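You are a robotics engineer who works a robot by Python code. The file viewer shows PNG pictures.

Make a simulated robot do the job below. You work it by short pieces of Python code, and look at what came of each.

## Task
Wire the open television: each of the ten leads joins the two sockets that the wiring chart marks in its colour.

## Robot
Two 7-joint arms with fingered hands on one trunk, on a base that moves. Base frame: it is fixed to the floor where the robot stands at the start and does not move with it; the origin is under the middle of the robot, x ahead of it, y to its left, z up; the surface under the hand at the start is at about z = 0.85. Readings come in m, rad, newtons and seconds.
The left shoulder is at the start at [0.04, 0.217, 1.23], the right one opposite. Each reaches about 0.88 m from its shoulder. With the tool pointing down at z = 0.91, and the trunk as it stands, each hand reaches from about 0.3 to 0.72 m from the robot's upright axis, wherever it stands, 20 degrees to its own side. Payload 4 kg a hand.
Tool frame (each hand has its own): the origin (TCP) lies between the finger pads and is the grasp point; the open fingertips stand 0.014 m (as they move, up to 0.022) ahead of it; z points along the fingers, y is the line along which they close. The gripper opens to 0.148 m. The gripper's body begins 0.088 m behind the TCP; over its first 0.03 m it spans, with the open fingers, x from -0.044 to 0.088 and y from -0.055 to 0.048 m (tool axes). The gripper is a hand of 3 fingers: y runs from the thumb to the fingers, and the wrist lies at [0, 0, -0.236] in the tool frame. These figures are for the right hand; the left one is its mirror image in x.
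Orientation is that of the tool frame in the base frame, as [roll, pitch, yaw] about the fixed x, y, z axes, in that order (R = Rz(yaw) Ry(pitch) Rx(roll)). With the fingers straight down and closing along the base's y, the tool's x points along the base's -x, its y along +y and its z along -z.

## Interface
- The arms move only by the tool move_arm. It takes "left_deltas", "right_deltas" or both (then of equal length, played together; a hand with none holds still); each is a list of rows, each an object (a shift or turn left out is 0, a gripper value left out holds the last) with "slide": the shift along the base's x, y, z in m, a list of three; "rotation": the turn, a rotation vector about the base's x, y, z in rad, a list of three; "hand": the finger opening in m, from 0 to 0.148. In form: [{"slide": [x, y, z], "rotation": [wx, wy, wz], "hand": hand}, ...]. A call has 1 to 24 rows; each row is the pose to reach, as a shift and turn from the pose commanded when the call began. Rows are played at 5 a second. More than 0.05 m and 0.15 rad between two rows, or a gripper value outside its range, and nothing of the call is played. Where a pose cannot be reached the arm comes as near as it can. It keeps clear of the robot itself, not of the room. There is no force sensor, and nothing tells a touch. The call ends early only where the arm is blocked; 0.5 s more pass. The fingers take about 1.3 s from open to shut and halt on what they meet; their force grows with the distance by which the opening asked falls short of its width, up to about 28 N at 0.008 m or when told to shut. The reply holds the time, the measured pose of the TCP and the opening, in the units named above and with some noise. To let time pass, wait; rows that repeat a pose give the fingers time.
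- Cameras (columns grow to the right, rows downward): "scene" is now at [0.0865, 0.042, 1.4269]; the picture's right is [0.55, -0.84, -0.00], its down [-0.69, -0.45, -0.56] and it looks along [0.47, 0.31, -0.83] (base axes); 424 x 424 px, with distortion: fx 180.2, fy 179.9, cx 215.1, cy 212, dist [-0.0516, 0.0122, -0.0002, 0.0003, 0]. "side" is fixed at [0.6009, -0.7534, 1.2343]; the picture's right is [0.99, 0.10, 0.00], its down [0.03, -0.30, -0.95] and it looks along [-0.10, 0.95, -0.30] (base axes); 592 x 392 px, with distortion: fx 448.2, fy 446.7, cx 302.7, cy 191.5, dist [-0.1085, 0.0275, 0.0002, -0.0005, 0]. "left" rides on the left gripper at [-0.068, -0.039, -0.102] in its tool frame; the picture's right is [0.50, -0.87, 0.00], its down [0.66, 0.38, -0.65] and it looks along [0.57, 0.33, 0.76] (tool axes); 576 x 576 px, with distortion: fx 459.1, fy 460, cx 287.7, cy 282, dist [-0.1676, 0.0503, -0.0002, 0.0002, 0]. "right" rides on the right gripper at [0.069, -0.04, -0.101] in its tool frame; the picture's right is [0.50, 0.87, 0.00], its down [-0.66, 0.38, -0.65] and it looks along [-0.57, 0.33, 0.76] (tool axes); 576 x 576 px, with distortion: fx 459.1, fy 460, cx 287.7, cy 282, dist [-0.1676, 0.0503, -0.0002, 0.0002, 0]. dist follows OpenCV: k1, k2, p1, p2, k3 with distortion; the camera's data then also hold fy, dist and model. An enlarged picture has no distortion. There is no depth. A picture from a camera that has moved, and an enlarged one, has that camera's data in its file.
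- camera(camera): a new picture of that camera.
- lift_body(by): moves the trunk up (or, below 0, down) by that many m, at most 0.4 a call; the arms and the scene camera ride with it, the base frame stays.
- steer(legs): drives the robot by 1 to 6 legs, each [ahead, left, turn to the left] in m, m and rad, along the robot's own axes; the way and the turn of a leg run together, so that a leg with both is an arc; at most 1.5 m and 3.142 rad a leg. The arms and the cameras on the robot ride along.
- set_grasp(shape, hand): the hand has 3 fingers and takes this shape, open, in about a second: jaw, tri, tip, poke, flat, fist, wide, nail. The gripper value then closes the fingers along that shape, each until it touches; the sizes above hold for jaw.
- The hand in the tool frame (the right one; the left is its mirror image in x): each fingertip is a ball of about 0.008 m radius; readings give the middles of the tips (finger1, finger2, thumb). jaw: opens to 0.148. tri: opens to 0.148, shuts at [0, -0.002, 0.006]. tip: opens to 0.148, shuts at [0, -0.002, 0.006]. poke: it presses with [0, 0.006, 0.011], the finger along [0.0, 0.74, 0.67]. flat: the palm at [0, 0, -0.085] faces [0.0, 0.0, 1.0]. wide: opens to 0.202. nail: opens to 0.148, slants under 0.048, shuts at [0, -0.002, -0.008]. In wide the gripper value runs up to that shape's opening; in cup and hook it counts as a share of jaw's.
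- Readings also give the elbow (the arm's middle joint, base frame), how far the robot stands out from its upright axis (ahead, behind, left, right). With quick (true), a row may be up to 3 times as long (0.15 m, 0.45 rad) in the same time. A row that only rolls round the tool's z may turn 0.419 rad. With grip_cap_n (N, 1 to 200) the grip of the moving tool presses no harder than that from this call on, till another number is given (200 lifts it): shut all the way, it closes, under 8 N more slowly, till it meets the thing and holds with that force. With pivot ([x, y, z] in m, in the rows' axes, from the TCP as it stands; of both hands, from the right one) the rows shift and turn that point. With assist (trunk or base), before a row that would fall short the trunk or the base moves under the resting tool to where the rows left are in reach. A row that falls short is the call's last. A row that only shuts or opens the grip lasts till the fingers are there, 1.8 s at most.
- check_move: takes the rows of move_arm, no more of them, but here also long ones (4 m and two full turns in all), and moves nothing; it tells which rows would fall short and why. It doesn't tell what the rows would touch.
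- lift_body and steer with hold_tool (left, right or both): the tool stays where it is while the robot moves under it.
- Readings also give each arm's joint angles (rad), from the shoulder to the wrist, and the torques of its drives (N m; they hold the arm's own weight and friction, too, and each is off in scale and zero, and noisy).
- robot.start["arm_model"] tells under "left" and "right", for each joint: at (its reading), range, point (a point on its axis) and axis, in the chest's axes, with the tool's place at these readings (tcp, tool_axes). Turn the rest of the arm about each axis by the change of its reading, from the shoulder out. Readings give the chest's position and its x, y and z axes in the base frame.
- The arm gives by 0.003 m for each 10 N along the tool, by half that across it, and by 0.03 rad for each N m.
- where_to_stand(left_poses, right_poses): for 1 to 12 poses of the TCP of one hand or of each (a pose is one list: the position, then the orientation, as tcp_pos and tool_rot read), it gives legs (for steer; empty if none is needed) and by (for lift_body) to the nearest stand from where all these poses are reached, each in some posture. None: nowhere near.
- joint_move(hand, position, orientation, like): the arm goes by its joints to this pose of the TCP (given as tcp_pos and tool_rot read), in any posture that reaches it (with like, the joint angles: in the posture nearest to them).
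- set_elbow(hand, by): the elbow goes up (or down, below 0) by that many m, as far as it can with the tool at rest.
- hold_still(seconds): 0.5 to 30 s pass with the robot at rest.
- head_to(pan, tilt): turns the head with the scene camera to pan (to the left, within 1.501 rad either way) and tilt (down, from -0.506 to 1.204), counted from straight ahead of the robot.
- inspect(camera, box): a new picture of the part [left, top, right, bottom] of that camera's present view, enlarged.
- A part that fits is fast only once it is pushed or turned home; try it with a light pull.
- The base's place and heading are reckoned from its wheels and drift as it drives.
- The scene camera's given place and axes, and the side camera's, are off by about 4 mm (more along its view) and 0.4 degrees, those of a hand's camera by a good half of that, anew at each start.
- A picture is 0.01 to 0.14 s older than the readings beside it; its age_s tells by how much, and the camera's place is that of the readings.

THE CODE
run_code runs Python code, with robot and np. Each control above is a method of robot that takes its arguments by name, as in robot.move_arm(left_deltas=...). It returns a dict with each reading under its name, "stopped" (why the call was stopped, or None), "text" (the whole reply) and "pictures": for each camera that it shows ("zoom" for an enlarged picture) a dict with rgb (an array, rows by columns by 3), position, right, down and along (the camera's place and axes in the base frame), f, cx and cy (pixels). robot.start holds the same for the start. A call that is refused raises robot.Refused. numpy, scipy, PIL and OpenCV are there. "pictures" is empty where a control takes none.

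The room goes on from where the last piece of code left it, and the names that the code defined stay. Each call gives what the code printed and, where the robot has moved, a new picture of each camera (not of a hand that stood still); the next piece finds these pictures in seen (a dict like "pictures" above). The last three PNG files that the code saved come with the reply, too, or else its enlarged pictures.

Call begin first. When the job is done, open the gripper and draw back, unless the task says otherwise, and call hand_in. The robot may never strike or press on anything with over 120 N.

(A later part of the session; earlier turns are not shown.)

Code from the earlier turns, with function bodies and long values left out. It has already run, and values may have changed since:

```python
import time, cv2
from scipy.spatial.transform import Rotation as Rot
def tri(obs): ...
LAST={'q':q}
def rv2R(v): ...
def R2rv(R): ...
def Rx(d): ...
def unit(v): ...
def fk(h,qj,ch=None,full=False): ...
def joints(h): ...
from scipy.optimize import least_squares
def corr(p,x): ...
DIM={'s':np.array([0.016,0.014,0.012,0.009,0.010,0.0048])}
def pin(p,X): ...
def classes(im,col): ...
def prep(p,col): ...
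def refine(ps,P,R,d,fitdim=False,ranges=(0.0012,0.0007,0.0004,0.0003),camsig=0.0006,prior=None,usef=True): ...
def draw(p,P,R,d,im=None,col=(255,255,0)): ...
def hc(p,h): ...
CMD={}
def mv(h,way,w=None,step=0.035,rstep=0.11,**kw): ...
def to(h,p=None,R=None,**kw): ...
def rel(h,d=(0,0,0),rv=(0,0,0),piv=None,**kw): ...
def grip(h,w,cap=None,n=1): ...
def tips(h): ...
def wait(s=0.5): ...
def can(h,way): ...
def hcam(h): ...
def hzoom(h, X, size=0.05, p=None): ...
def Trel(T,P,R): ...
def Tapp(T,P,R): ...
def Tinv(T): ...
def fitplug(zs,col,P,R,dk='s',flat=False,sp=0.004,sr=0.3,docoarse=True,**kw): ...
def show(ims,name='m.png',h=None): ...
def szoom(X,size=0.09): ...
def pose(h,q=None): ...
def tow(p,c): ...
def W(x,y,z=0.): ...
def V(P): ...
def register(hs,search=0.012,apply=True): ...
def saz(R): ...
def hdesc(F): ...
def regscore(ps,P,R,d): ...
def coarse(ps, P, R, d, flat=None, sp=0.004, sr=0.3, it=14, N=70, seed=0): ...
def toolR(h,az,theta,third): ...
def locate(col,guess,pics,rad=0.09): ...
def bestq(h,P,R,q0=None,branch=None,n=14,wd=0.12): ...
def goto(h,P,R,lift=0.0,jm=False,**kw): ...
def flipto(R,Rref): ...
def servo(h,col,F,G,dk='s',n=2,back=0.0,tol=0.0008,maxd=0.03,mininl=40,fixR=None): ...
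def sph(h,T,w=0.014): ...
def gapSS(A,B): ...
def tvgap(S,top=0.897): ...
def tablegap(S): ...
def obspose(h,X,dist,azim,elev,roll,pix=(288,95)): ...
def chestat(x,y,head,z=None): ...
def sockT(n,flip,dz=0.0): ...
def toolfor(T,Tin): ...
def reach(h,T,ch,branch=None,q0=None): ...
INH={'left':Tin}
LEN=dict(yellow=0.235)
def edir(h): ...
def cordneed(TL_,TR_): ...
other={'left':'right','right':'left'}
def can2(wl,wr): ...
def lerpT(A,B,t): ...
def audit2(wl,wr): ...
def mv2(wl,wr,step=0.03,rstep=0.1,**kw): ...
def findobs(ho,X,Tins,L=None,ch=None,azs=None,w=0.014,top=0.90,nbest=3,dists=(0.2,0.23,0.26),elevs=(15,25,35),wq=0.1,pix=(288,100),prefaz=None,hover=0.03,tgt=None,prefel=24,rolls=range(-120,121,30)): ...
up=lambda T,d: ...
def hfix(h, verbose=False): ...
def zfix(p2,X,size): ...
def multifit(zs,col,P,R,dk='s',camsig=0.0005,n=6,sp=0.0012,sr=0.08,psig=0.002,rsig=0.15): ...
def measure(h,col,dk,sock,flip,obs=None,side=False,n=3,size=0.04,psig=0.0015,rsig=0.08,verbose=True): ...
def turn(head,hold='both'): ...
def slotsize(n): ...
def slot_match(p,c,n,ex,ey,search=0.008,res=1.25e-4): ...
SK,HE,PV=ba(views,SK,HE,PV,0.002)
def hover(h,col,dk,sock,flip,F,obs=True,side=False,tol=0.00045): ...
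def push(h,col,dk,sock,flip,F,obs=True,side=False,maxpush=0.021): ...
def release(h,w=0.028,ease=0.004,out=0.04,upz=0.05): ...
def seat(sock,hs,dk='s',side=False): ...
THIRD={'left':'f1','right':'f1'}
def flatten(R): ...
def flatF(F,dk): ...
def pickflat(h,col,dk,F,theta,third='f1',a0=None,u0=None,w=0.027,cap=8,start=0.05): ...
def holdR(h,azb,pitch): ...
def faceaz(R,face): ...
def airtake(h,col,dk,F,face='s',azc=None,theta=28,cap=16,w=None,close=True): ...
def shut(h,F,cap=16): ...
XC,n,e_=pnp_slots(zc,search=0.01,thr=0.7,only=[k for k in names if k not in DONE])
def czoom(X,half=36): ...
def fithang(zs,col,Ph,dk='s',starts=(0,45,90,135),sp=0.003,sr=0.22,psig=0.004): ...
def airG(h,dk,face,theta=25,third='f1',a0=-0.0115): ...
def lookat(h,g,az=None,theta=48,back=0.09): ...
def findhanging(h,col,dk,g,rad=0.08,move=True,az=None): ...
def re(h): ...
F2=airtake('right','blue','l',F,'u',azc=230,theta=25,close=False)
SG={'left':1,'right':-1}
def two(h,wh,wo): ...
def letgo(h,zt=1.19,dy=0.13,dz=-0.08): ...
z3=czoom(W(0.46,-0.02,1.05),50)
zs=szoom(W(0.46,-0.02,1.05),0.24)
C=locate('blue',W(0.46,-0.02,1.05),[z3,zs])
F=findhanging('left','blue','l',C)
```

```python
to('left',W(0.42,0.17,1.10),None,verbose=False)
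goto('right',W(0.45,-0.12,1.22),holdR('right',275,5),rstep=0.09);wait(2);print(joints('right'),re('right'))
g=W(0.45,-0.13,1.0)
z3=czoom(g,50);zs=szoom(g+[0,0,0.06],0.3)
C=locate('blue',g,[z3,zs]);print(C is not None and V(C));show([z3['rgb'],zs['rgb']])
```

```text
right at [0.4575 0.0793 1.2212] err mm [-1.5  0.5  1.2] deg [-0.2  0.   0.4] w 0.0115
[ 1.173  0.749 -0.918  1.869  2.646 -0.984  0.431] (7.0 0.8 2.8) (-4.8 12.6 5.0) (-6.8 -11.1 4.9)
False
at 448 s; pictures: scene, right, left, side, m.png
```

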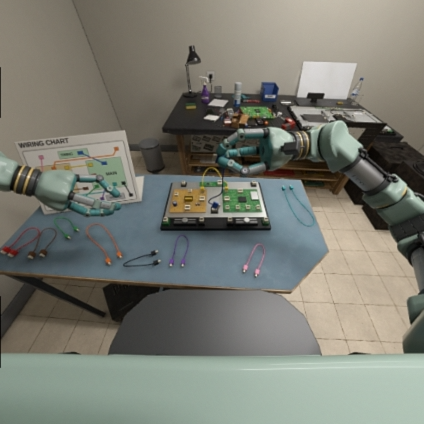

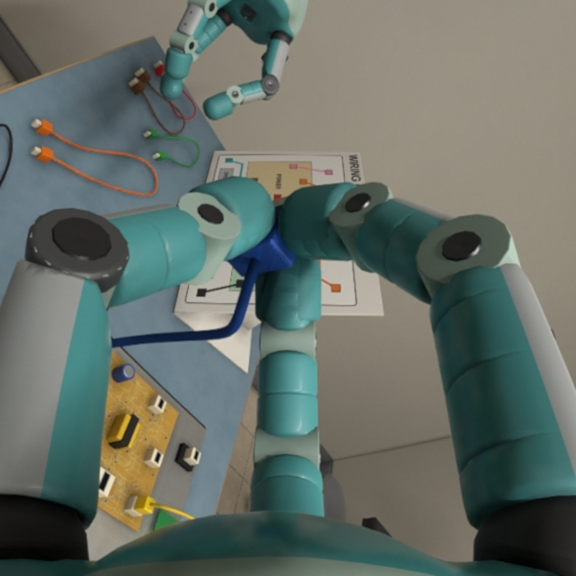

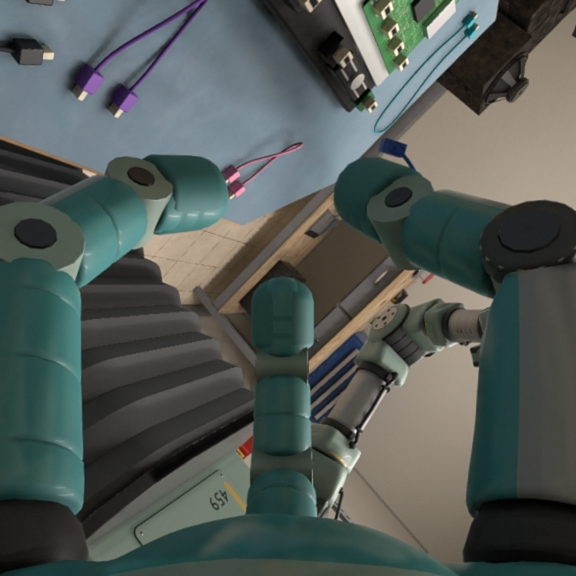

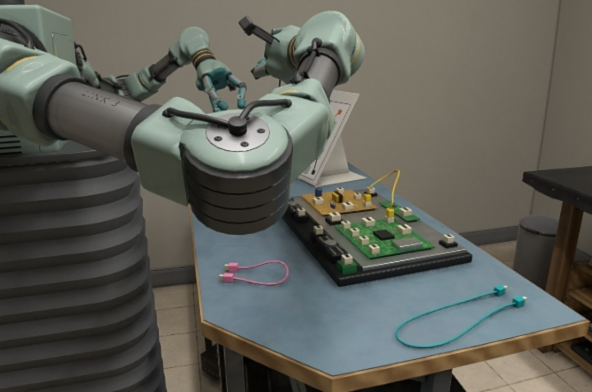

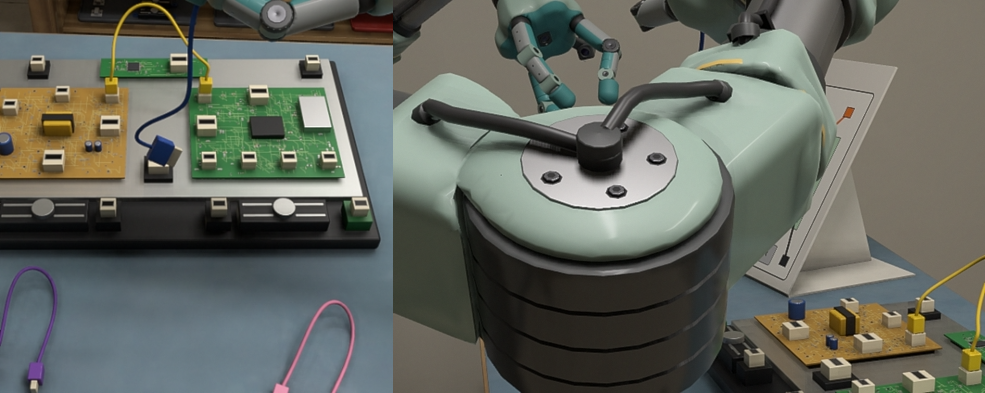

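```python
def fitany(zs,col,C,dk,nstart=5,N=1500,maxtilt=100,camsig=0.002):
    ps=[prep(z,col) for z in zs];d=DIM[dk]
    for p in ps:p['_sc']=(np.linalg.norm(C-p['position'])/p['f']*4000)**2
    Rs=Rot.random(N*2,random_state=0).as_matrix();Rs=Rs[-Rs[:,2,0]>np.cos(np.radians(maxtilt))][:N]
    S=np.array([regscore(ps,C+R[:,0]*0.008,R,d) for R in Rs]);sel=[]
    for i in np.argsort(-S):
        if all(min(np.linalg.norm(R2rv(Rs[i]@R.T)),np.linalg.norm(R2rv(Rs[i]@np.diag([1,-1,-1.])@R.T)))>0.55 for R in sel):sel.append(Rs[i])
        if len(sel)>=nstart:break
    c=[]
    for k,R in enumerate(sel):
        P,R,s=coarse(ps,C+R[:,0]*0.008,R,d,None,0.002,0.18,it=14,N=70,seed=k)
        F=refine(ps,P,R,d,camsig=1e-5 if len(zs)==1 else camsig,ranges=(0.0018,0.001,0.0006,0.0004));F['reg']=s;c.append(F)
    m=max(f['reg'] for f in c);F=max(c,key=lambda f:f['inl']+200*(f['reg']/m));F['all']=[(f['inl'],round(f['reg']/m,2)) for f in c]
    F['ims']=[draw(p,F['P']+F['off'][k],F['R'],F['d']) for k,p in enumerate(ps)];return F
def findhanging(h,col,dk,g,rad=0.08,move=True,az=None,C=None):
    if move:lookat(h,g,az);wait(0.5)
    p=hcam(h)
    if C is None:
        z3=czoom(g,50);zh=hzoom(h,g,0.12,p);C=locate(col,g,[z3,zh],rad)
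        if C is None:C=locate(col,g,[szoom(g,0.24),zh],rad)
        if C is None:
            show([z3['rgb'],zh['rgb']]);print('not found');return None
    zz=[hzoom(h,C,0.05,p),czoom(C)]
    F=fitany(zz,col,C,dk);F['P']=F['P']+F['off'][0];print(hdesc(F),F['all'],'u az %.0f'%faceaz(F['R'],'u'));return F
g=tri([(corr(tow(seen['scene'],'scene'),XC),(214,205)),(hc(tow(seen['left'],'left'),'left'),(392,148))])[0];print(V(g))
F=findhanging('left','blue','l',g)
if F:show(F['ims'])
```

```text
[ 0.4866 -0.0993  1.0172]
P(tv) [ 0.4857 -0.1052  1.0166] saz 8.6 a [-0.099 -0.879 -0.467] inl 93/166 med 0.118 [(93, np.float64(1.0)), (53, np.float64(0.81)), (69, np.float64(0.76)), (93, np.float64(1.0)), (45, np.float64(0.77))] u az 135
at 451 s; pictures: scene, left, side, m.png
```

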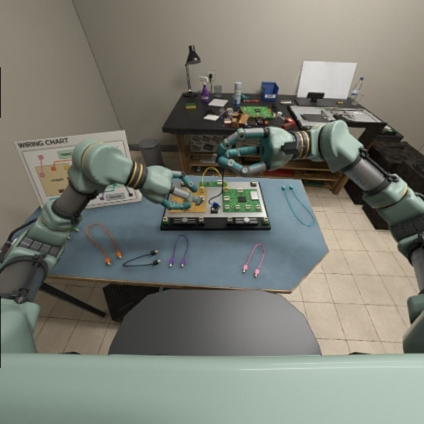

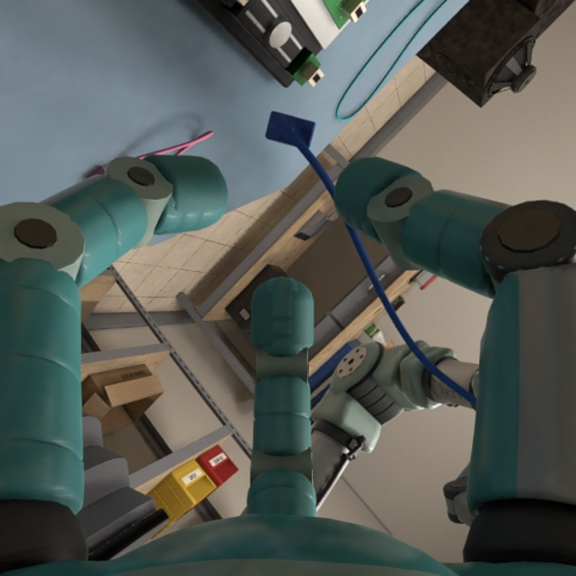

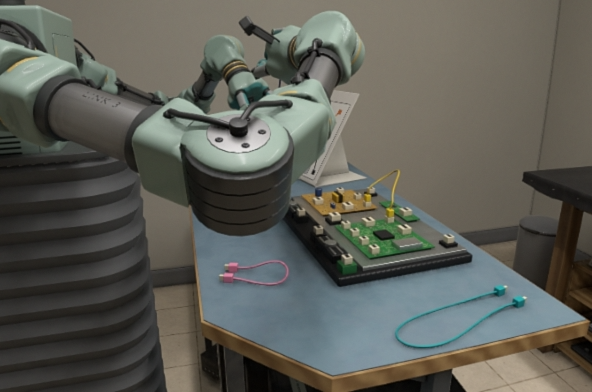

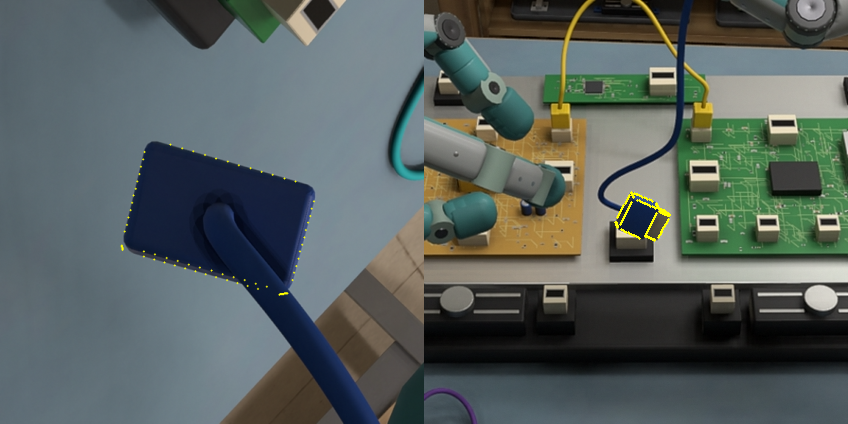

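```python
def airtake(h,col,dk,F,face='u',azc=None,theta=25,cap=10,w=None,close=True,dry=False):
    azc=(110 if h=='left' else 250) if azc is None else azc;THIRD[h]='f1'
    G=airG(h,dk,face,theta);R=F['R'];k=2 if face=='s' else 1
    want=W(np.cos(np.radians(azc)),np.sin(np.radians(azc)),0)*0.6+[0,0,-1.0 if R[2,0]>-0.85 else 0]
    if R[:,k]@want<0:R=R@np.diag([1,-1,-1.])
    F=dict(P=F['P'],R=R);w=w or (0.044 if(dk=='l' and face=='s') else 0.036)
    Pg,Rg=Tapp((F['P'],R),*G);o=R[:,k];zt=Rg[:,2]
    way=[(Pg-0.025*zt+0.022*o,Rg),(Pg-0.018*zt+0.002*o,Rg)];pre=Pg-0.045*zt+0.055*o
    gap=min(gapSS(sph(h,(p_,Rg),w),sph(other[h],CMD[other[h]])) for p_ in(Pg,pre,way[0][0]));low=tvgap(sph(h,(pre,Rg),w))
    print('face',face,'az %.0f'%(faceaz(R,face)%360),'tool z',V(zt).round(2),'hand gap %.3f'%gap,'tv %.3f'%low)
    if dry:return gap,bestq(h,Pg,Rg)
    if gap<0.005 or low<0.02:return None
    if abs(LAST['q'][h+'_width']-w)>0.003:grip(h,w);wait(1)
    if not goto(h,pre,Rg,verbose=False):return None
    ok,t=can(h,way+[(Pg,Rg)])
    if not ok:print(t);return None
    mv(h,way,step=0.02,verbose=False);wait(0.5)
    z=hzoom(h,F['P']-R[:,0]*0.005,0.055);P0=F['P'];c=[]
    for da in((0,90) if dk=='s' else (0,)):
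        R0=R@Rx(da);pr=lambda P,R_:np.r_[(P-P0)/0.004*2,np.cross(R_[:,0],R[:,0])/0.2]
        for sd in(0,1):c.append(fitplug([z],col,P0,R0,dk,sp=0.0025,sr=0.16 if sd else 0.06,prior=pr,camsig=1e-5))
    F=max(c,key=lambda f:f['inl']);F['R']=flipto(F['R'],R);print([f['inl'] for f in c],hdesc(F))
    if F['inl']<40 or np.linalg.norm(R2rv(F['R']@R.T))>0.5:F['ok']=False;return F
    F=servo(h,col,F,G,dk,n=3);F['G']=G
    F['ok']=F['ok'] and np.linalg.norm(F['d_'])<0.0017
    if F['ok'] and close:shut(h,F,cap)
    return F
def shut(h,F,cap=10):
    grip(h,0.0,cap=4);wait(1.0);print(re(h));grip(h,0.0,cap=cap);wait(1.5);print(re(h),LAST['q'][h+'_width'])
    INH[h]=Tinv(F['G']);F['ims'].append(hzoom(h,Tapp(pose(h),*INH[h])[0]-Tapp(pose(h),*INH[h])[1][:,0]*0.005,0.045)['rgb'])
F2=airtake('left','blue','l',F,'u',theta=12)
if F2:show(F2['ims'],h=450)
```

```text
face u az 135 tool z [-0.   -0.95 -0.3 ] hand gap 0.130 tv 0.030
[22, 20] P(tv) [ 0.4874 -0.1015  1.0142] saz 3.0 a [-0.001 -0.994 -0.107] inl 22/32 med 0.104
at 455 s; pictures: scene, left, side, m.png
```

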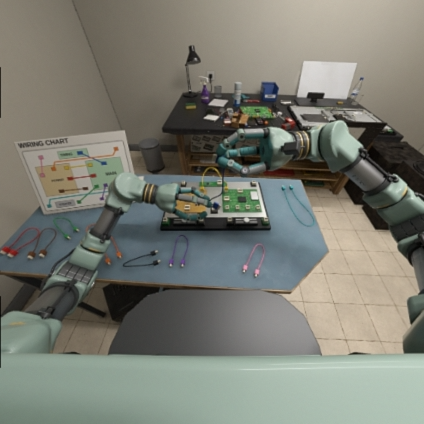

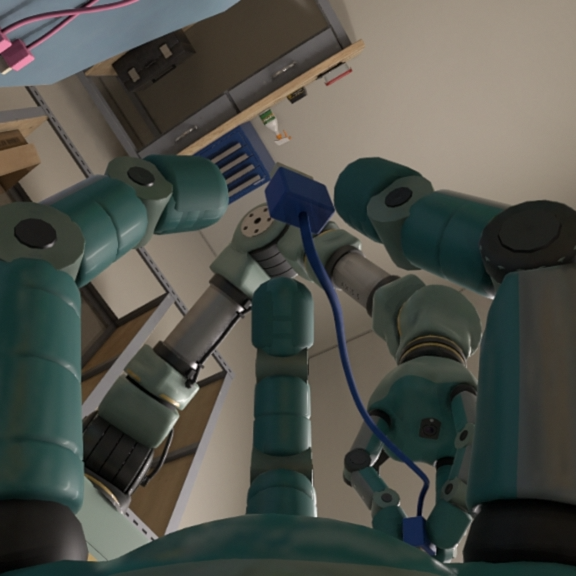

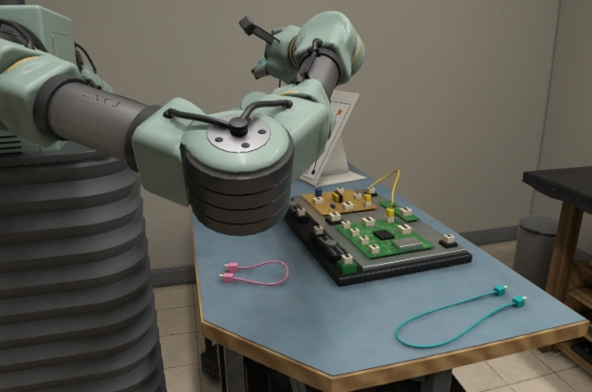

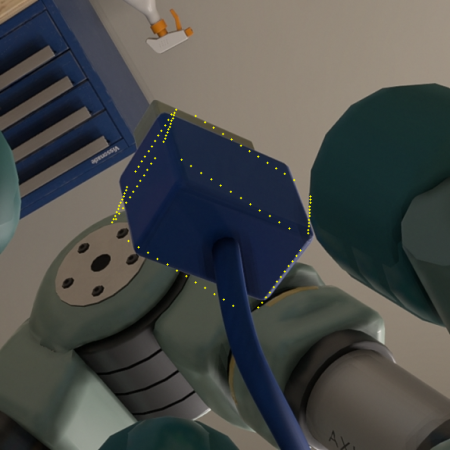

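```python
C=F['P']-F['R'][:,0]*0.008
zz=[hzoom('left',C,0.045),czoom(C)]
for z in zz:
    prep(z,'blue')
m=np.zeros(zz[0]['_b'].shape,'u1');u=pin(zz[0],C)/4;print(u)
yy,xx=np.mgrid[:144,:144];zz[0]['_b'][(xx<34)&(yy<50)]=-1
Fa=fitany(zz,'blue',C,'l');print(hdesc(Fa),Fa['all'],V(Fa['R'][:,1]),V(F['R'][:,1]));show(Fa['ims'],h=500)
```

```text
[73.0469 71.2354]
P(tv) [ 0.4932 -0.1028  1.0113] saz -101.5 a [ 0.825  0.08  -0.56 ] inl 47/104 med 0.176 [(48, np.float64(0.94)), (47, np.float64(1.0)), (25, np.float64(0.86)), (38, np.float64(0.83)), (46, np.float64(1.0))] [ 0.5347 -0.4318  0.7264] [-0.4502  0.4578 -0.7666]
at 455 s; pictures: m.png
```

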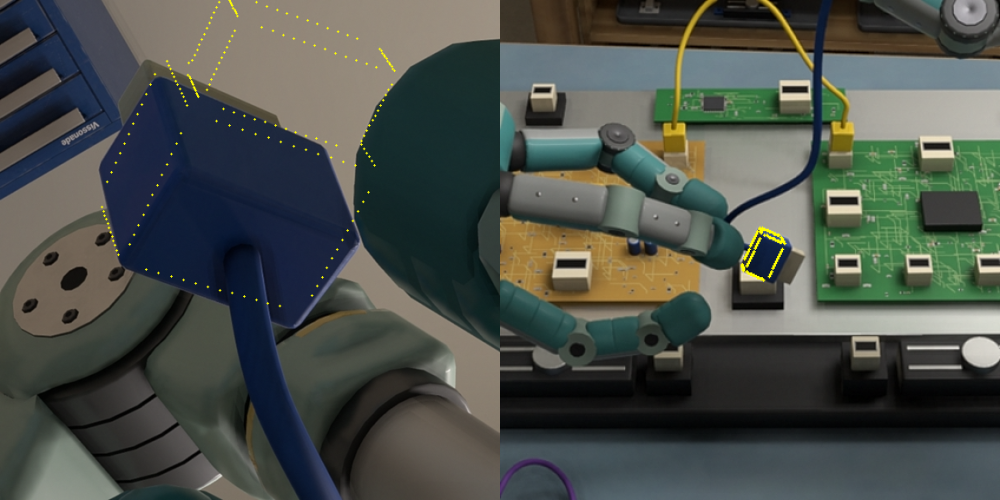

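```python
def prep(p,col):
    if p.get('_col')==col:return p
    b,c,f=classes(p['rgb'],col);p['_col']=col;p['_f']=cv2.dilate(f.astype('u1'),np.ones((7,7),'u1'));p['_m']=(b,c,f)
    p['_im']=cv2.GaussianBlur(np.sqrt(p['rgb'].astype('f4')+2),(0,0),1.0);return p
def masks(p,C):
    b,c,f=p['_m'];ppm=p['f']/np.linalg.norm(C-p['position'])/1000;p['_sc']=(4/ppm)**2
    n,lab,st,ce=cv2.connectedComponentsWithStats(cv2.erode(c.astype('u1'),np.ones((3,3),'u1')));big=st[:,4]/ppm**2>650;big[0]=False
    cb=cv2.dilate(big[lab].astype('u1'),np.ones((3,3),'u1'))>0
    sm=lambda m:cv2.resize(m.astype('f4'),None,fx=.25,fy=.25,interpolation=cv2.INTER_AREA)
    p['_b']=sm(np.where(b,1.,np.where(f,0,-1.)));p['_c']=sm(np.where(cb,-0.05,np.where(c,1.,np.where(f,0,-1.))))
def coarse(ps,P,R,d,flat=None,sp=0.004,sr=0.3,it=14,N=70,seed=0):
    for p in ps:
        if '_sc' not in p:masks(p,P)
    rng=np.random.default_rng(seed);mu=np.zeros(6);sg=np.r_[[sp]*3,[sr]*3]
    if flat is True: sg[2]=0;sg[3:5]=0
    if flat=='hang': sg[3:5]=0.01
    C=np.diag(sg**2);c0=P-R[:,0]*0.006;best=(-1e18,None)
    mk=lambda x:(lambda R2:(c0+x[:3]+R2[:,0]*0.006,R2))(rv2R(x[3:])@R)
    for i in range(it):
        X=rng.multivariate_normal(mu,C,N);X[0]=mu if best[1] is None else best[1]
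        S=np.array([regscore(ps,*mk(x),d)-1.0*((x[:3]/sp)**2).sum()-0.5*((x[3:]/sr)**2).sum() for x in X]);o=np.argsort(-S)[:max(8,N//7)]
        if S[o[0]]>best[0]:best=(S[o[0]],X[o[0]].copy())
        Dv=X[o]-mu;C=0.45*C+0.55*Dv.T@Dv/len(o);mu=X[o].mean(0)
    return (*mk(best[1]),best[0])
src=open('lib1.py').read()
def fitany(zs,col,C,dk,nstart=5,N=1500,maxtilt=100,camsig=0.002):
    ps=[prep(z,col) for z in zs];d=DIM[dk]
    for p in ps:masks(p,C)
    Rs=Rot.random(N*2,random_state=0).as_matrix();Rs=Rs[-Rs[:,2,0]>np.cos(np.radians(maxtilt))][:N]
    S=np.array([regscore(ps,C+R[:,0]*0.008,R,d) for R in Rs]);sel=[]
    for i in np.argsort(-S):
        if all(min(np.linalg.norm(R2rv(Rs[i]@R.T)),np.linalg.norm(R2rv(Rs[i]@np.diag([1,-1,-1.])@R.T)))>0.55 for R in sel):sel.append(Rs[i])
        if len(sel)>=nstart:break
    c=[]
    for k,R in enumerate(sel):
        P,R,s=coarse(ps,C+R[:,0]*0.008,R,d,None,0.002,0.18,it=14,N=70,seed=k)
        F=refine(ps,P,R,d,camsig=1e-5 if len(zs)==1 else camsig,ranges=(0.0018,0.001,0.0006,0.0004));F['reg']=s;c.append(F)
    m=max(f['reg'] for f in c);F=max(c,key=lambda f:f['inl']+200*(f['reg']/m));F['all']=[(f['inl'],round(float(f['reg']/m),2)) for f in c]
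    F['ims']=[draw(p,F['P']+F['off'][k],F['R'],F['d']) for k,p in enumerate(ps)];return F
zz=[hzoom('left',C,0.05),czoom(C)]
Fa=fitany(zz,'blue',C,'l');print(hdesc(Fa),Fa['all'],V(Fa['R'][:,1]),V(F['R'][:,1]));show(Fa['ims'],h=500)
```

```text
P(tv) [ 0.4928 -0.1036  1.0111] saz -110.5 a [ 0.798 -0.084 -0.596] inl 48/106 med 0.170 [(30, 0.92), (48, 0.99), (31, 0.92), (28, 0.91), (46, 1.0)] [ 0.5027 -0.4522  0.7368] [-0.4502  0.4578 -0.7666]
at 455 s; pictures: m.png
```

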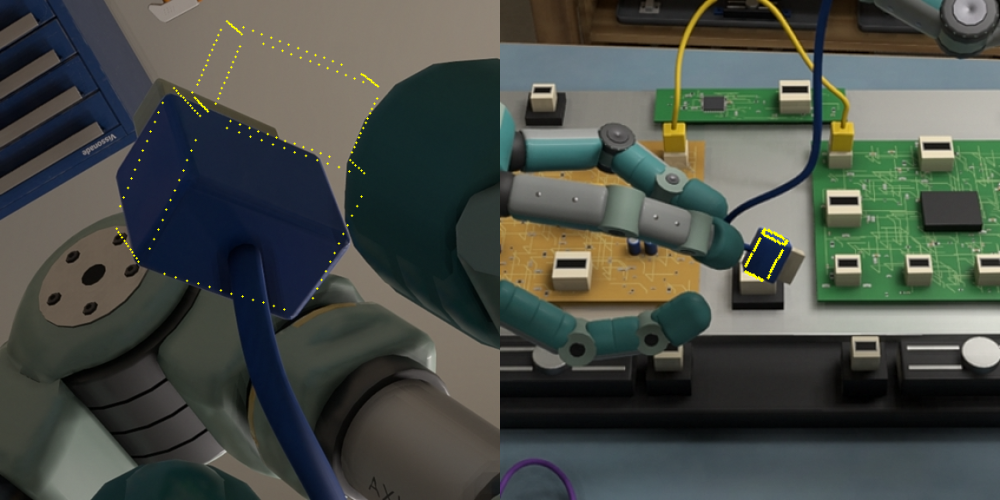

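```python
def manual(z,pts,dk,P0,R0,scale=1.0):
    # pts: list of ((a,u,s) signs, pixel); a: -1 rear, 0 front face, 1 tongue tip
    d=DIM[dk];M=[];U=[]
    for (a,u,s),px in pts:
        M.append([-d[0],u*d[1]/2,s*d[2]/2] if a<0 else ([0,u*d[1]/2,s*d[2]/2] if a==0 else [d[3],u*d[4]/2,s*d[5]/2]));U.append(np.array(px)*scale)
    M=np.array(M);U=np.array(U);best=None
    for sg in(1,-1):
        M2=M*[1,1,sg]
        s=least_squares(lambda x:np.r_[(pin(z,P0+x[:3]+M2@(rv2R(x[3:])@R0).T)-U).ravel(),x[:3]/0.004],np.zeros(6),x_scale=[1e-3]*3+[.1]*3)
        if best is None or s.cost<best.cost:best=s
    print('manual rms',np.sqrt(2*best.cost/len(M)));return P0+best.x[:3],rv2R(best.x[3:])@R0
R0=F['R'] if F['R'][2,1]<0 else F['R']@np.diag([1,-1,-1.])
Pm,Rm=manual(zz[0],[((-1,1,1),(193,178)),((-1,-1,1),(349,236)),((-1,-1,-1),(290,318)),((-1,1,-1),(133,259)),((0,1,1),(168,94)),((0,-1,1),(319,155)),((0,1,-1),(118,175)),((1,1,1),(160,78))],'l',F['P'],R0,576/500)
print(V(Pm),V(Rm[:,0]),V(Rm[:,1]))
Fa=fitplug(zz[:1],'blue',Pm,Rm,'l',docoarse=False,camsig=1e-5);print(hdesc(Fa))
show([draw(zz[0],F['P'],F['R'],DIM['l'])]+Fa['ims']+[draw(zz[1],Fa['P'],Fa['R'],DIM['l'])],h=500)
```

```text
manual rms 3.2113758446230976
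[ 0.482  -0.1191  1.0145] [-0.086  -0.8936 -0.4405] [-0.4688  0.4264 -0.7735]
P(tv) [ 0.4835 -0.113   1.0134] saz 8.6 a [-0.09  -0.898 -0.431] inl 73/78 med 0.042
at 455 s; pictures: m.png
```

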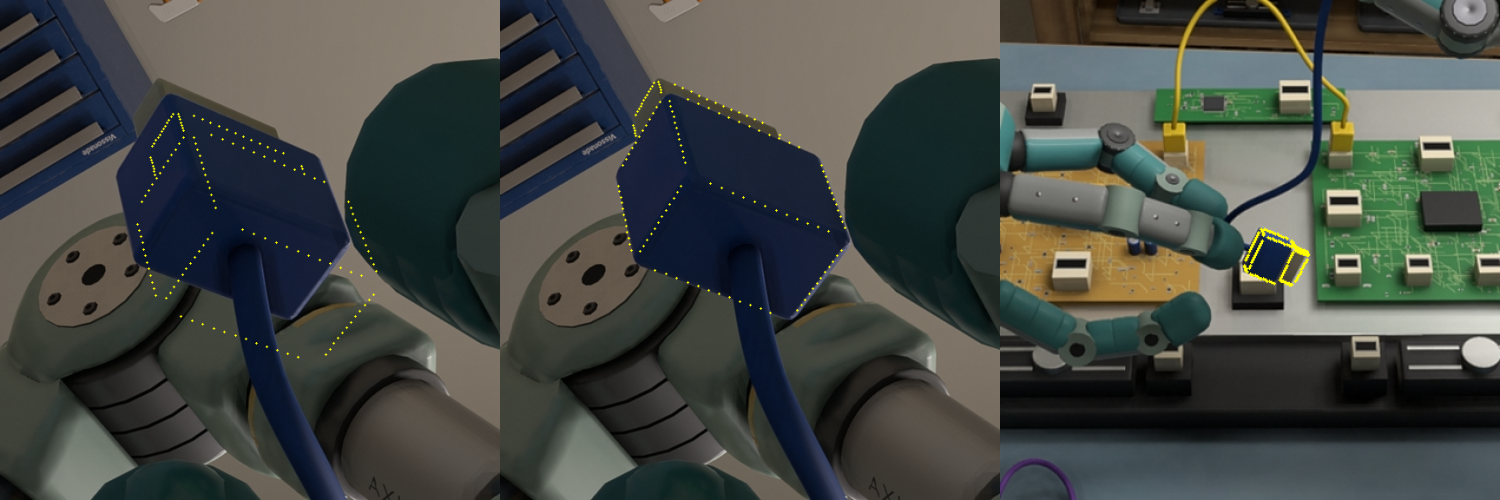

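```python
def coarse(ps,P,R,d,flat=None,sp=0.004,sr=0.3,it=16,N=80,seed=0):
    for p in ps:
        if '_sc' not in p:masks(p,P)
    rng=np.random.default_rng(seed);mu=np.zeros(6);sg=np.r_[[sp]*3,[sr]*3];C=np.diag(sg**2)
    if len(ps)==1 and flat is not True:
        r=unit(P-ps[0]['position']);C[:3,:3]+=np.outer(r,r)*(2.2*sp)**2
    if flat is True:C[2,2]=C[3,3]=C[4,4]=1e-14
    if flat=='hang':C[3,3]=C[4,4]=1e-4
    Ci=np.linalg.inv(C);c0=P-R[:,0]*0.006;best=(-1e18,None)
    mk=lambda x:(lambda R2:(c0+x[:3]+R2[:,0]*0.006,R2))(rv2R(x[3:])@R)
    for i in range(it):
        X=mu+rng.standard_normal((N,6))@np.linalg.cholesky(C+1e-18*np.eye(6)).T;X[0]=mu if best[1] is None else best[1]
        S=np.array([regscore(ps,*mk(x),d)-0.4*x@Ci@x for x in X]);o=np.argsort(-S)[:max(8,N//7)]
        if S[o[0]]>best[0]:best=(S[o[0]],X[o[0]].copy())
        Dv=X[o]-mu;C=0.5*C+0.55*Dv.T@Dv/len(o);mu=X[o].mean(0)
    return (*mk(best[1]),best[0])
G=airG('left','l','u',12)
F2=servo('left','blue',Fa,G,'l',n=4);F2['G']=G
if F2['ok'] and np.linalg.norm(F2['d_'])<0.0017:shut('left',F2,10)
show(F2['ims'],h=450);print(re('right'))
```

```text
P(tv) [ 0.4835 -0.113   1.0134] saz 8.7 a [-0.089 -0.896 -0.435] inl 73/77 med 0.039 d [ -1.8 -24.2  -7.3] rv [-2.3 -0.5  1.1]
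P(tv) [ 0.4831 -0.1143  1.0142] saz 8.5 a [-0.094 -0.889 -0.448] inl 71/79 med 0.046 d [-0.2 -1.9  1. ] rv [ 0.7  0.2 -0.5]
P(tv) [ 0.4832 -0.1141  1.0143] saz 8.5 a [-0.092 -0.891 -0.444] inl 69/81 med 0.052 d [ 0.8  0.6 -0.4] rv [ 0.1 -0.2  0.1]
P(tv) [ 0.4834 -0.1134  1.0134] saz 5.2 a [-0.142 -0.887 -0.439] inl 42/48 med 0.078 d [ 0.2 -0.1 -0.3] rv [-0.4  0.1 -3. ]
P(tv) [ 0.4837 -0.1128  1.0134] saz 8.5 a [-0.08  -0.891 -0.447] inl 67/76 med 0.064 d [ 0.1  0.1 -0.4] rv [ 1. -1.  3.]
(7.8 -0.8 5.1) (-5.8 -11.2 5.3) (-7.4 12.4 6.2)
(6.5 -0.3 4.6) (-4.3 -10.5 4.7) (-6.6 11.4 4.9) 0.0106
(6.8 0.6 3.7) (-5.5 11.3 6.1) (-5.8 -10.2 4.8)
at 464 s; pictures: scene, left, side, m.png
```

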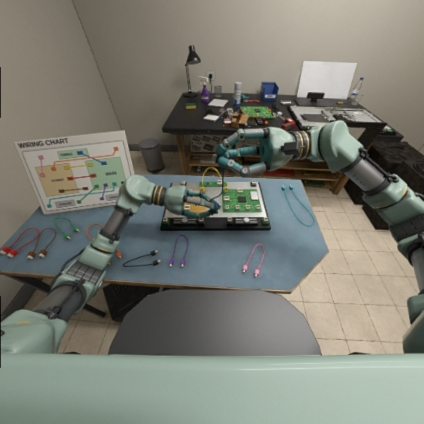

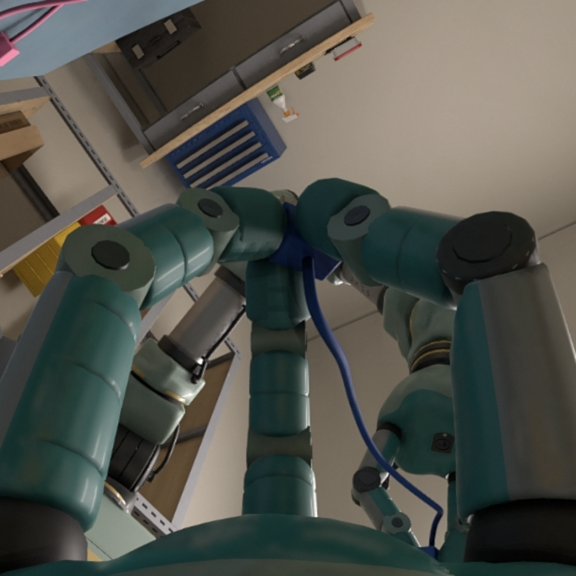

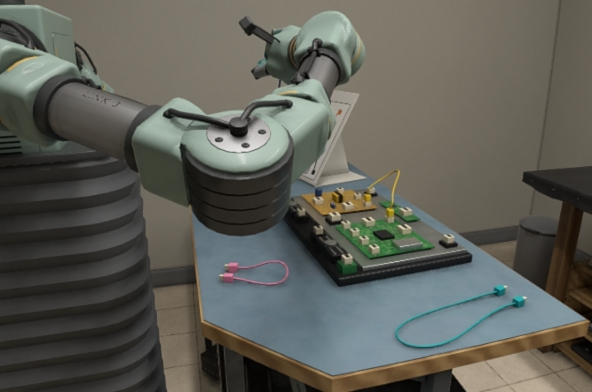

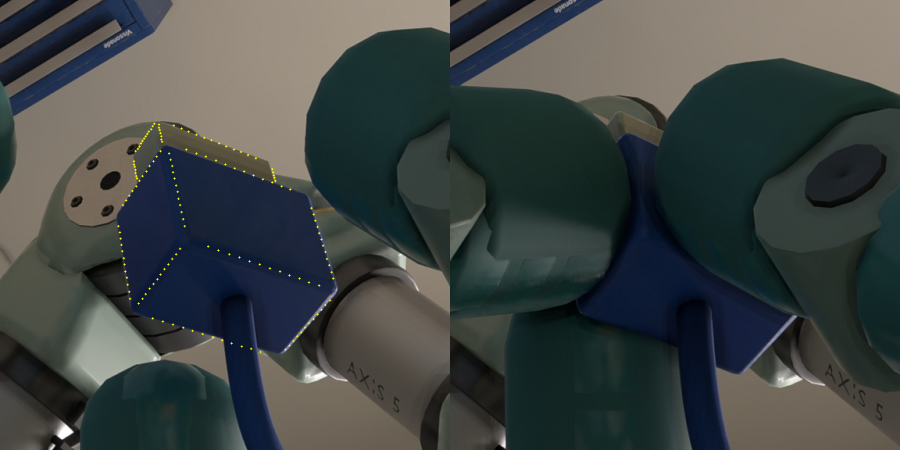

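```python
lib=r'''
def headings(h,T,hs=range(-40,41,5)):
    out=[]
    for hd in hs:
        m,qj=reach(h,T,chestat(-0.008,-0.10,hd))
        if m>0.15 and qj[3]>0.55:out.append((hd,round(float(m),2),round(float(qj[3]),2)))
    return out
def oripath(h,T,n,ch=None):
    q0=joints(h);c,q1=bestq(h,*T);R0=CMD[h][1];outs=[]
    ts=np.arange(1,n+1)/n
    if np.linalg.norm(R2rv(T[1]@R0.T))<1.3:outs.append([lerpT(CMD[h],T,t)[1] for t in ts])
    if q1 is not None:
        o=[fk(h,q0+(q1-q0)*t)[1] for t in ts];o[-1]=T[1];outs.append(o)
    if not outs or np.linalg.norm(R2rv(T[1]@R0.T))>=1.3:outs.append([lerpT(CMD[h],T,t)[1] for t in ts])
    return outs
def plan2(TLg,TRg,L=None,n=10,top=0.93,tries=3,verbose=True):
    rng=np.random.default_rng(0);ts=np.arange(1,n+1)/n;OL=oripath('left',TLg,n);OR=oripath('right',TRg,n);res=[]
    for ol in OL:
        for orr in OR:
            def mk(x):
                b=np.sin(np.pi*ts)[:,None];b2=np.sin(2*np.pi*ts)[:,None]
                pl=CMD['left'][0]+(TLg[0]-CMD['left'][0])*ts[:,None]+b*x[:3]+b2*x[6:9];pr=CMD['right'][0]+(TRg[0]-CMD['right'][0])*ts[:,None]+b*x[3:6]+b2*x[9:]
                return list(zip(pl,ol)),list(zip(pr,orr))
            def cost(x,det=False):
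                wl,wr=mk(x);hh=[];co=[];tv=[];c=(x**2).sum()*15
                for a,b in list(zip(wl,wr))[:-1]:
                    A,B=sph('left',a),sph('right',b);hh.append(gapSS(A,B));tv.append(min(tvgap(A,top),tvgap(B,top),tablegap(A)-0.03,tablegap(B)-0.03));co.append(cordneed(a,b))
                hh,co,tv=map(np.array,(hh,co,tv))
                c+=(np.clip(0.035-hh,0,None)**2).sum()*4000+(np.clip(0.015-tv,0,None)**2).sum()*4000
                if L:c+=(np.clip(co-(L-0.03),0,None)**2).sum()*800
                return (hh.min(),co.max(),tv.min()) if det else c
            mu=np.zeros(12);sg=np.ones(12)*0.03;best=(cost(mu),mu)
            for it in range(9):
                if best[0]<0.02:break
                X=mu+rng.standard_normal((36,12))*sg;S=np.array([cost(x) for x in X]);o=np.argsort(S)[:7]
                if S[o[0]]<best[0]:best=(S[o[0]],X[o[0]])
                sg=0.5*sg+0.6*np.sqrt(((X[o]-mu)**2).mean(0));mu=X[o].mean(0)
            res.append((best[0],mk(best[1]),cost(best[1],True)))
    res.sort(key=lambda r:r[0]+0.0)
    for c,(wl,wr),det in res:
        ok,t=can2(wl,wr)
        if verbose:print('plan2 cost %.2f hh %.3f cord %.3f tv %.3f'%(c,*det),ok if ok else t[0][:150]+' | '+t[-1][:150])
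        if ok and det[0]>0.01 and det[2]>0:return wl,wr
    return None
'''
open('lib8.py','w').write(lib);exec(lib)
LEN['blue']=0.23
TiR=toolfor(sockT('blueB',0),INH['right']);TiL=toolfor(sockT('blueA',1),INH['left'])
print(headings('right',TiR),headings('left',TiL))
ch=chestat(-0.008,-0.10,15)
ob=findobs('left',SK['blueB'],TiR,L=0.24,ch=ch,tgt=SK['blueB']-[0,0,0.004],top=0.92,wq=0.05,nbest=4)
```

```text
[(10, 0.2, 0.61), (15, 0.35, 0.82), (20, 0.3, 0.97), (25, 0.33, 1.09), (30, 0.35, 1.19), (35, 0.34, 1.27), (40, 0.41, 1.33)] [(-40, 0.88, 0.91), (-35, 0.73, 0.77)]
obs az 105 el 25 D 0.20 roll 30 vis 8.9 need 0.151 [ 0.6586 -0.1664  0.9625] [ 1.4 -0.2 -1.5  0.7 -1.4  0.9  0.5]
obs az 135 el 25 D 0.20 roll -30 vis 5.5 need 0.170 [ 0.6687 -0.1606  0.9624] [ 1.3 -0.1 -1.4  0.8 -1.6  0.8  1.9]
obs az 105 el 25 D 0.23 roll 30 vis 8.9 need 0.177 [ 0.6516 -0.1402  0.9751] [ 1.4 -0.1 -1.5  0.9 -1.5  0.9  0.5]
obs az 120 el 25 D 0.23 roll 30 vis 7.4 need 0.178 [ 0.6338 -0.1534  0.9751] [ 1.3  0.  -1.5  1.2 -2.1  0.8  1.4]
at 464 s; pictures: none, as the robot has not moved
```

```python
TLo=obspose('left',SK['blueB'],0.23,112,25,25,(288,100))
sh=W(-0.19,0.06,0.11)
pl2=plan2(up(TLo,sh),up(TiR,sh+[0,0,0.02]),L=0.24)
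if pl2:
    mv2(*pl2,rstep=0.09);print(re('left'),re('right'),joints('left'),joints('right'))
    pi=hfix('right',1);po=hfix('left',1);P,R=Tapp(pi['tool'],*INH['right'])
    zs=[zfix(pi,P-R[:,0]*0.004,0.04),zfix(po,P,0.05)]
    F=multifit(zs,'blue',P,R,'l',n=5,psig=0.003,rsig=0.25,camsig=0.001,sp=0.002,sr=0.12);print(hdesc(F),F['off'])
    for a in F['alts']:print(a)
    show(F['ims'],h=450)
```

```text
plan2 cost 0.06 hh 0.033 cord 0.216 tv 0.030 True
left at [0.4493 0.113  1.0875] err mm [-0.7  0.   0.8] deg [-0.1 -0.2 -0. ] w 0.0106
right at [0.5254 0.0613 1.0395] err mm [-0.2  0.3 -1.2] deg [-0.3  0.   0.2] w 0.0101
(6.5 -0.3 4.6) (-4.3 -10.5 4.7) (-6.6 11.4 4.9) (7.1 -0.7 4.1) (-5.5 11.3 6.1) (-5.8 -10.2 4.8) [ 0.977  0.487 -0.696  2.304 -2.655  1.885  1.346] [ 1.138  0.401 -0.756  1.716  2.267 -2.316 -1.702]
right pnp 3 e 0.032 [ 0.3  0.6  1.  -1.   0.4  1.6]
left pnp 3 e 0.023 [ 0.6  0.3 -0.7  0.4  1.9  1.8]
P(tv) [ 0.5015 -0.1534  1.0276] saz -178.7 a [ 0.007  0.096 -0.995] inl 79/94 med 0.064 [[-0.0007  0.0002  0.0001]
 [ 0.0005 -0.0002 -0.0001]]
(79, array([ 501.5, -152.6, 1019.6]), array([0., 0., 0.]))
(77, array([ 501.7, -152.3, 1019.9]), array([ 0. , -0.1, -0.2]))
(78, array([ 501.7, -152.3, 1019.9]), array([ 0. , -0.1, -0.2]))
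(74, array([ 501.7, -152.4, 1019.9]), array([-0. , -0.1, -0.1]))
(77, array([ 501.7, -152.3, 1019.9]), array([-0. , -0.1, -0.2]))
at 475 s; pictures: scene, right, left, side, m.png
```

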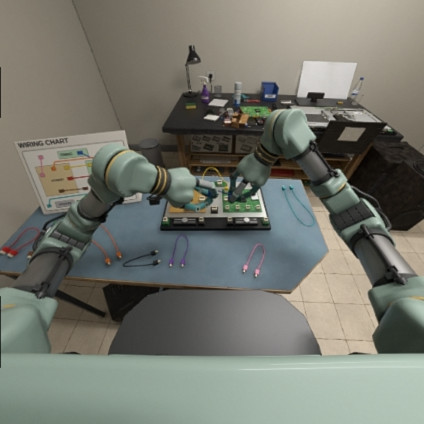

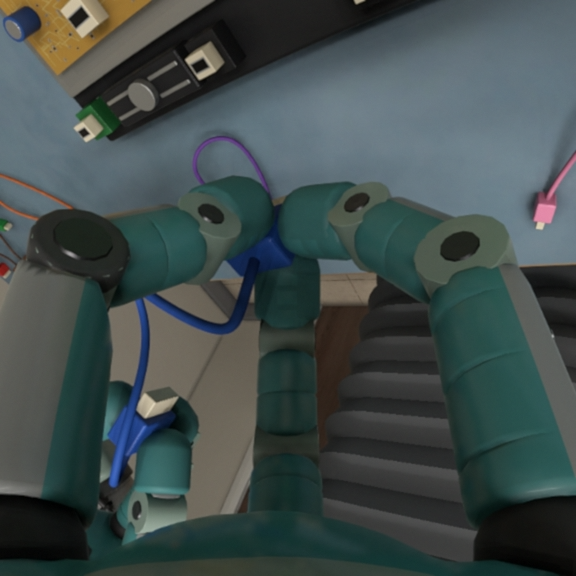

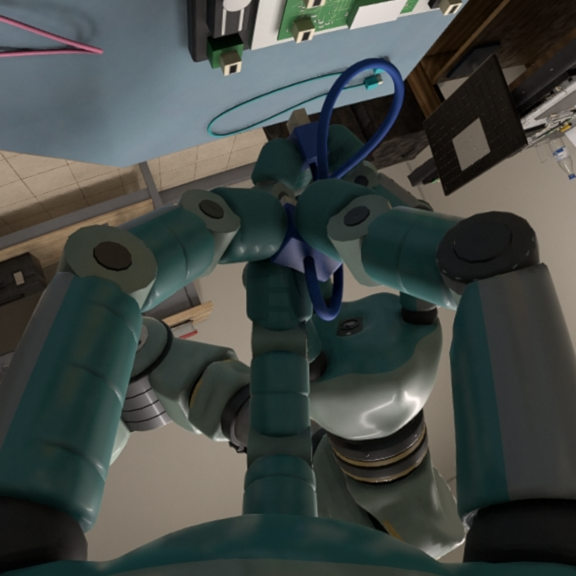

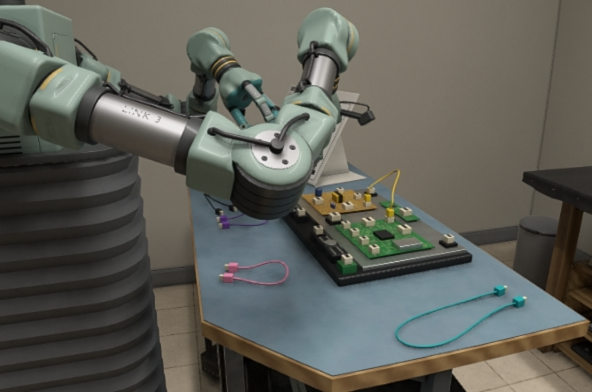

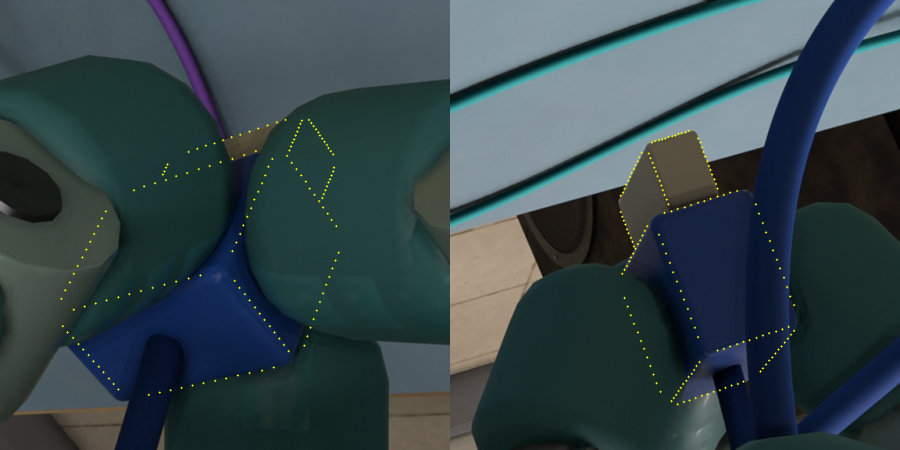

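```python
INH['right']=Trel(pi['tool'],F['P']+F['off'][0],F['R'])
turn(18)
register(['left','right'],search=0.008)
TiR=toolfor(sockT('blueB',0),INH['right'])
TLo=obspose('left',SK['blueB'],0.25,122,25,22,(288,100))
wl=[up(TLo,W(-0.10,0.02,0.085)),up(TLo,W(-0.015,0,0.05)),TLo];wr=[up(TiR,W(-0.10,0.02,0.11)),up(TiR,W(-0.015,0,0.07)),up(TiR,0.018)]
print(audit2(wl,wr));ok,t=can2(wl,wr);print(ok,t[0])
if ok:
    mv2(wl,wr,step=0.025)
    F=measure('right','blue','l','blueB',0,obs=True,n=3);show(F['ims'],h=500)
```

```text
base [-0.0061 -0.0979  0.    ] 18.3 None {'left': array([-0.1,  0. , -1.4]), 'right': array([ 0.3, -0.9,  0.5])}
left few ['blackB', 'blackA', 'orangeB']
right few ['tealB', 'greenB', 'brownA']
{'hh': np.float64(0.04392200369609167), 'cord': np.float64(0.18517085897217944), 'tv': np.float64(0.013514781973559273), 'chart': np.float64(0.2741437798701671)}
True every row is in reach
left at [0.6266 0.1358 0.9868] err mm [-1.  -0.2  0.9] deg [-0.1 -0.2  0.1] w 0.0109
right at [0.7231 0.0845 0.9285] err mm [-0.9 -1.1 -0.1] deg [-0.2  0.1 -0.1] w 0.0101
tip-slot [-0.9  1.8  9.7] rot [-3.3  2.2 -6.3] inl 52/69 pnp [5, 5] slip [-1.  -1.2 -0.9] [-6.4  2.3 -3.4]
at 482 s; pictures: scene, right, left, side, m.png
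```

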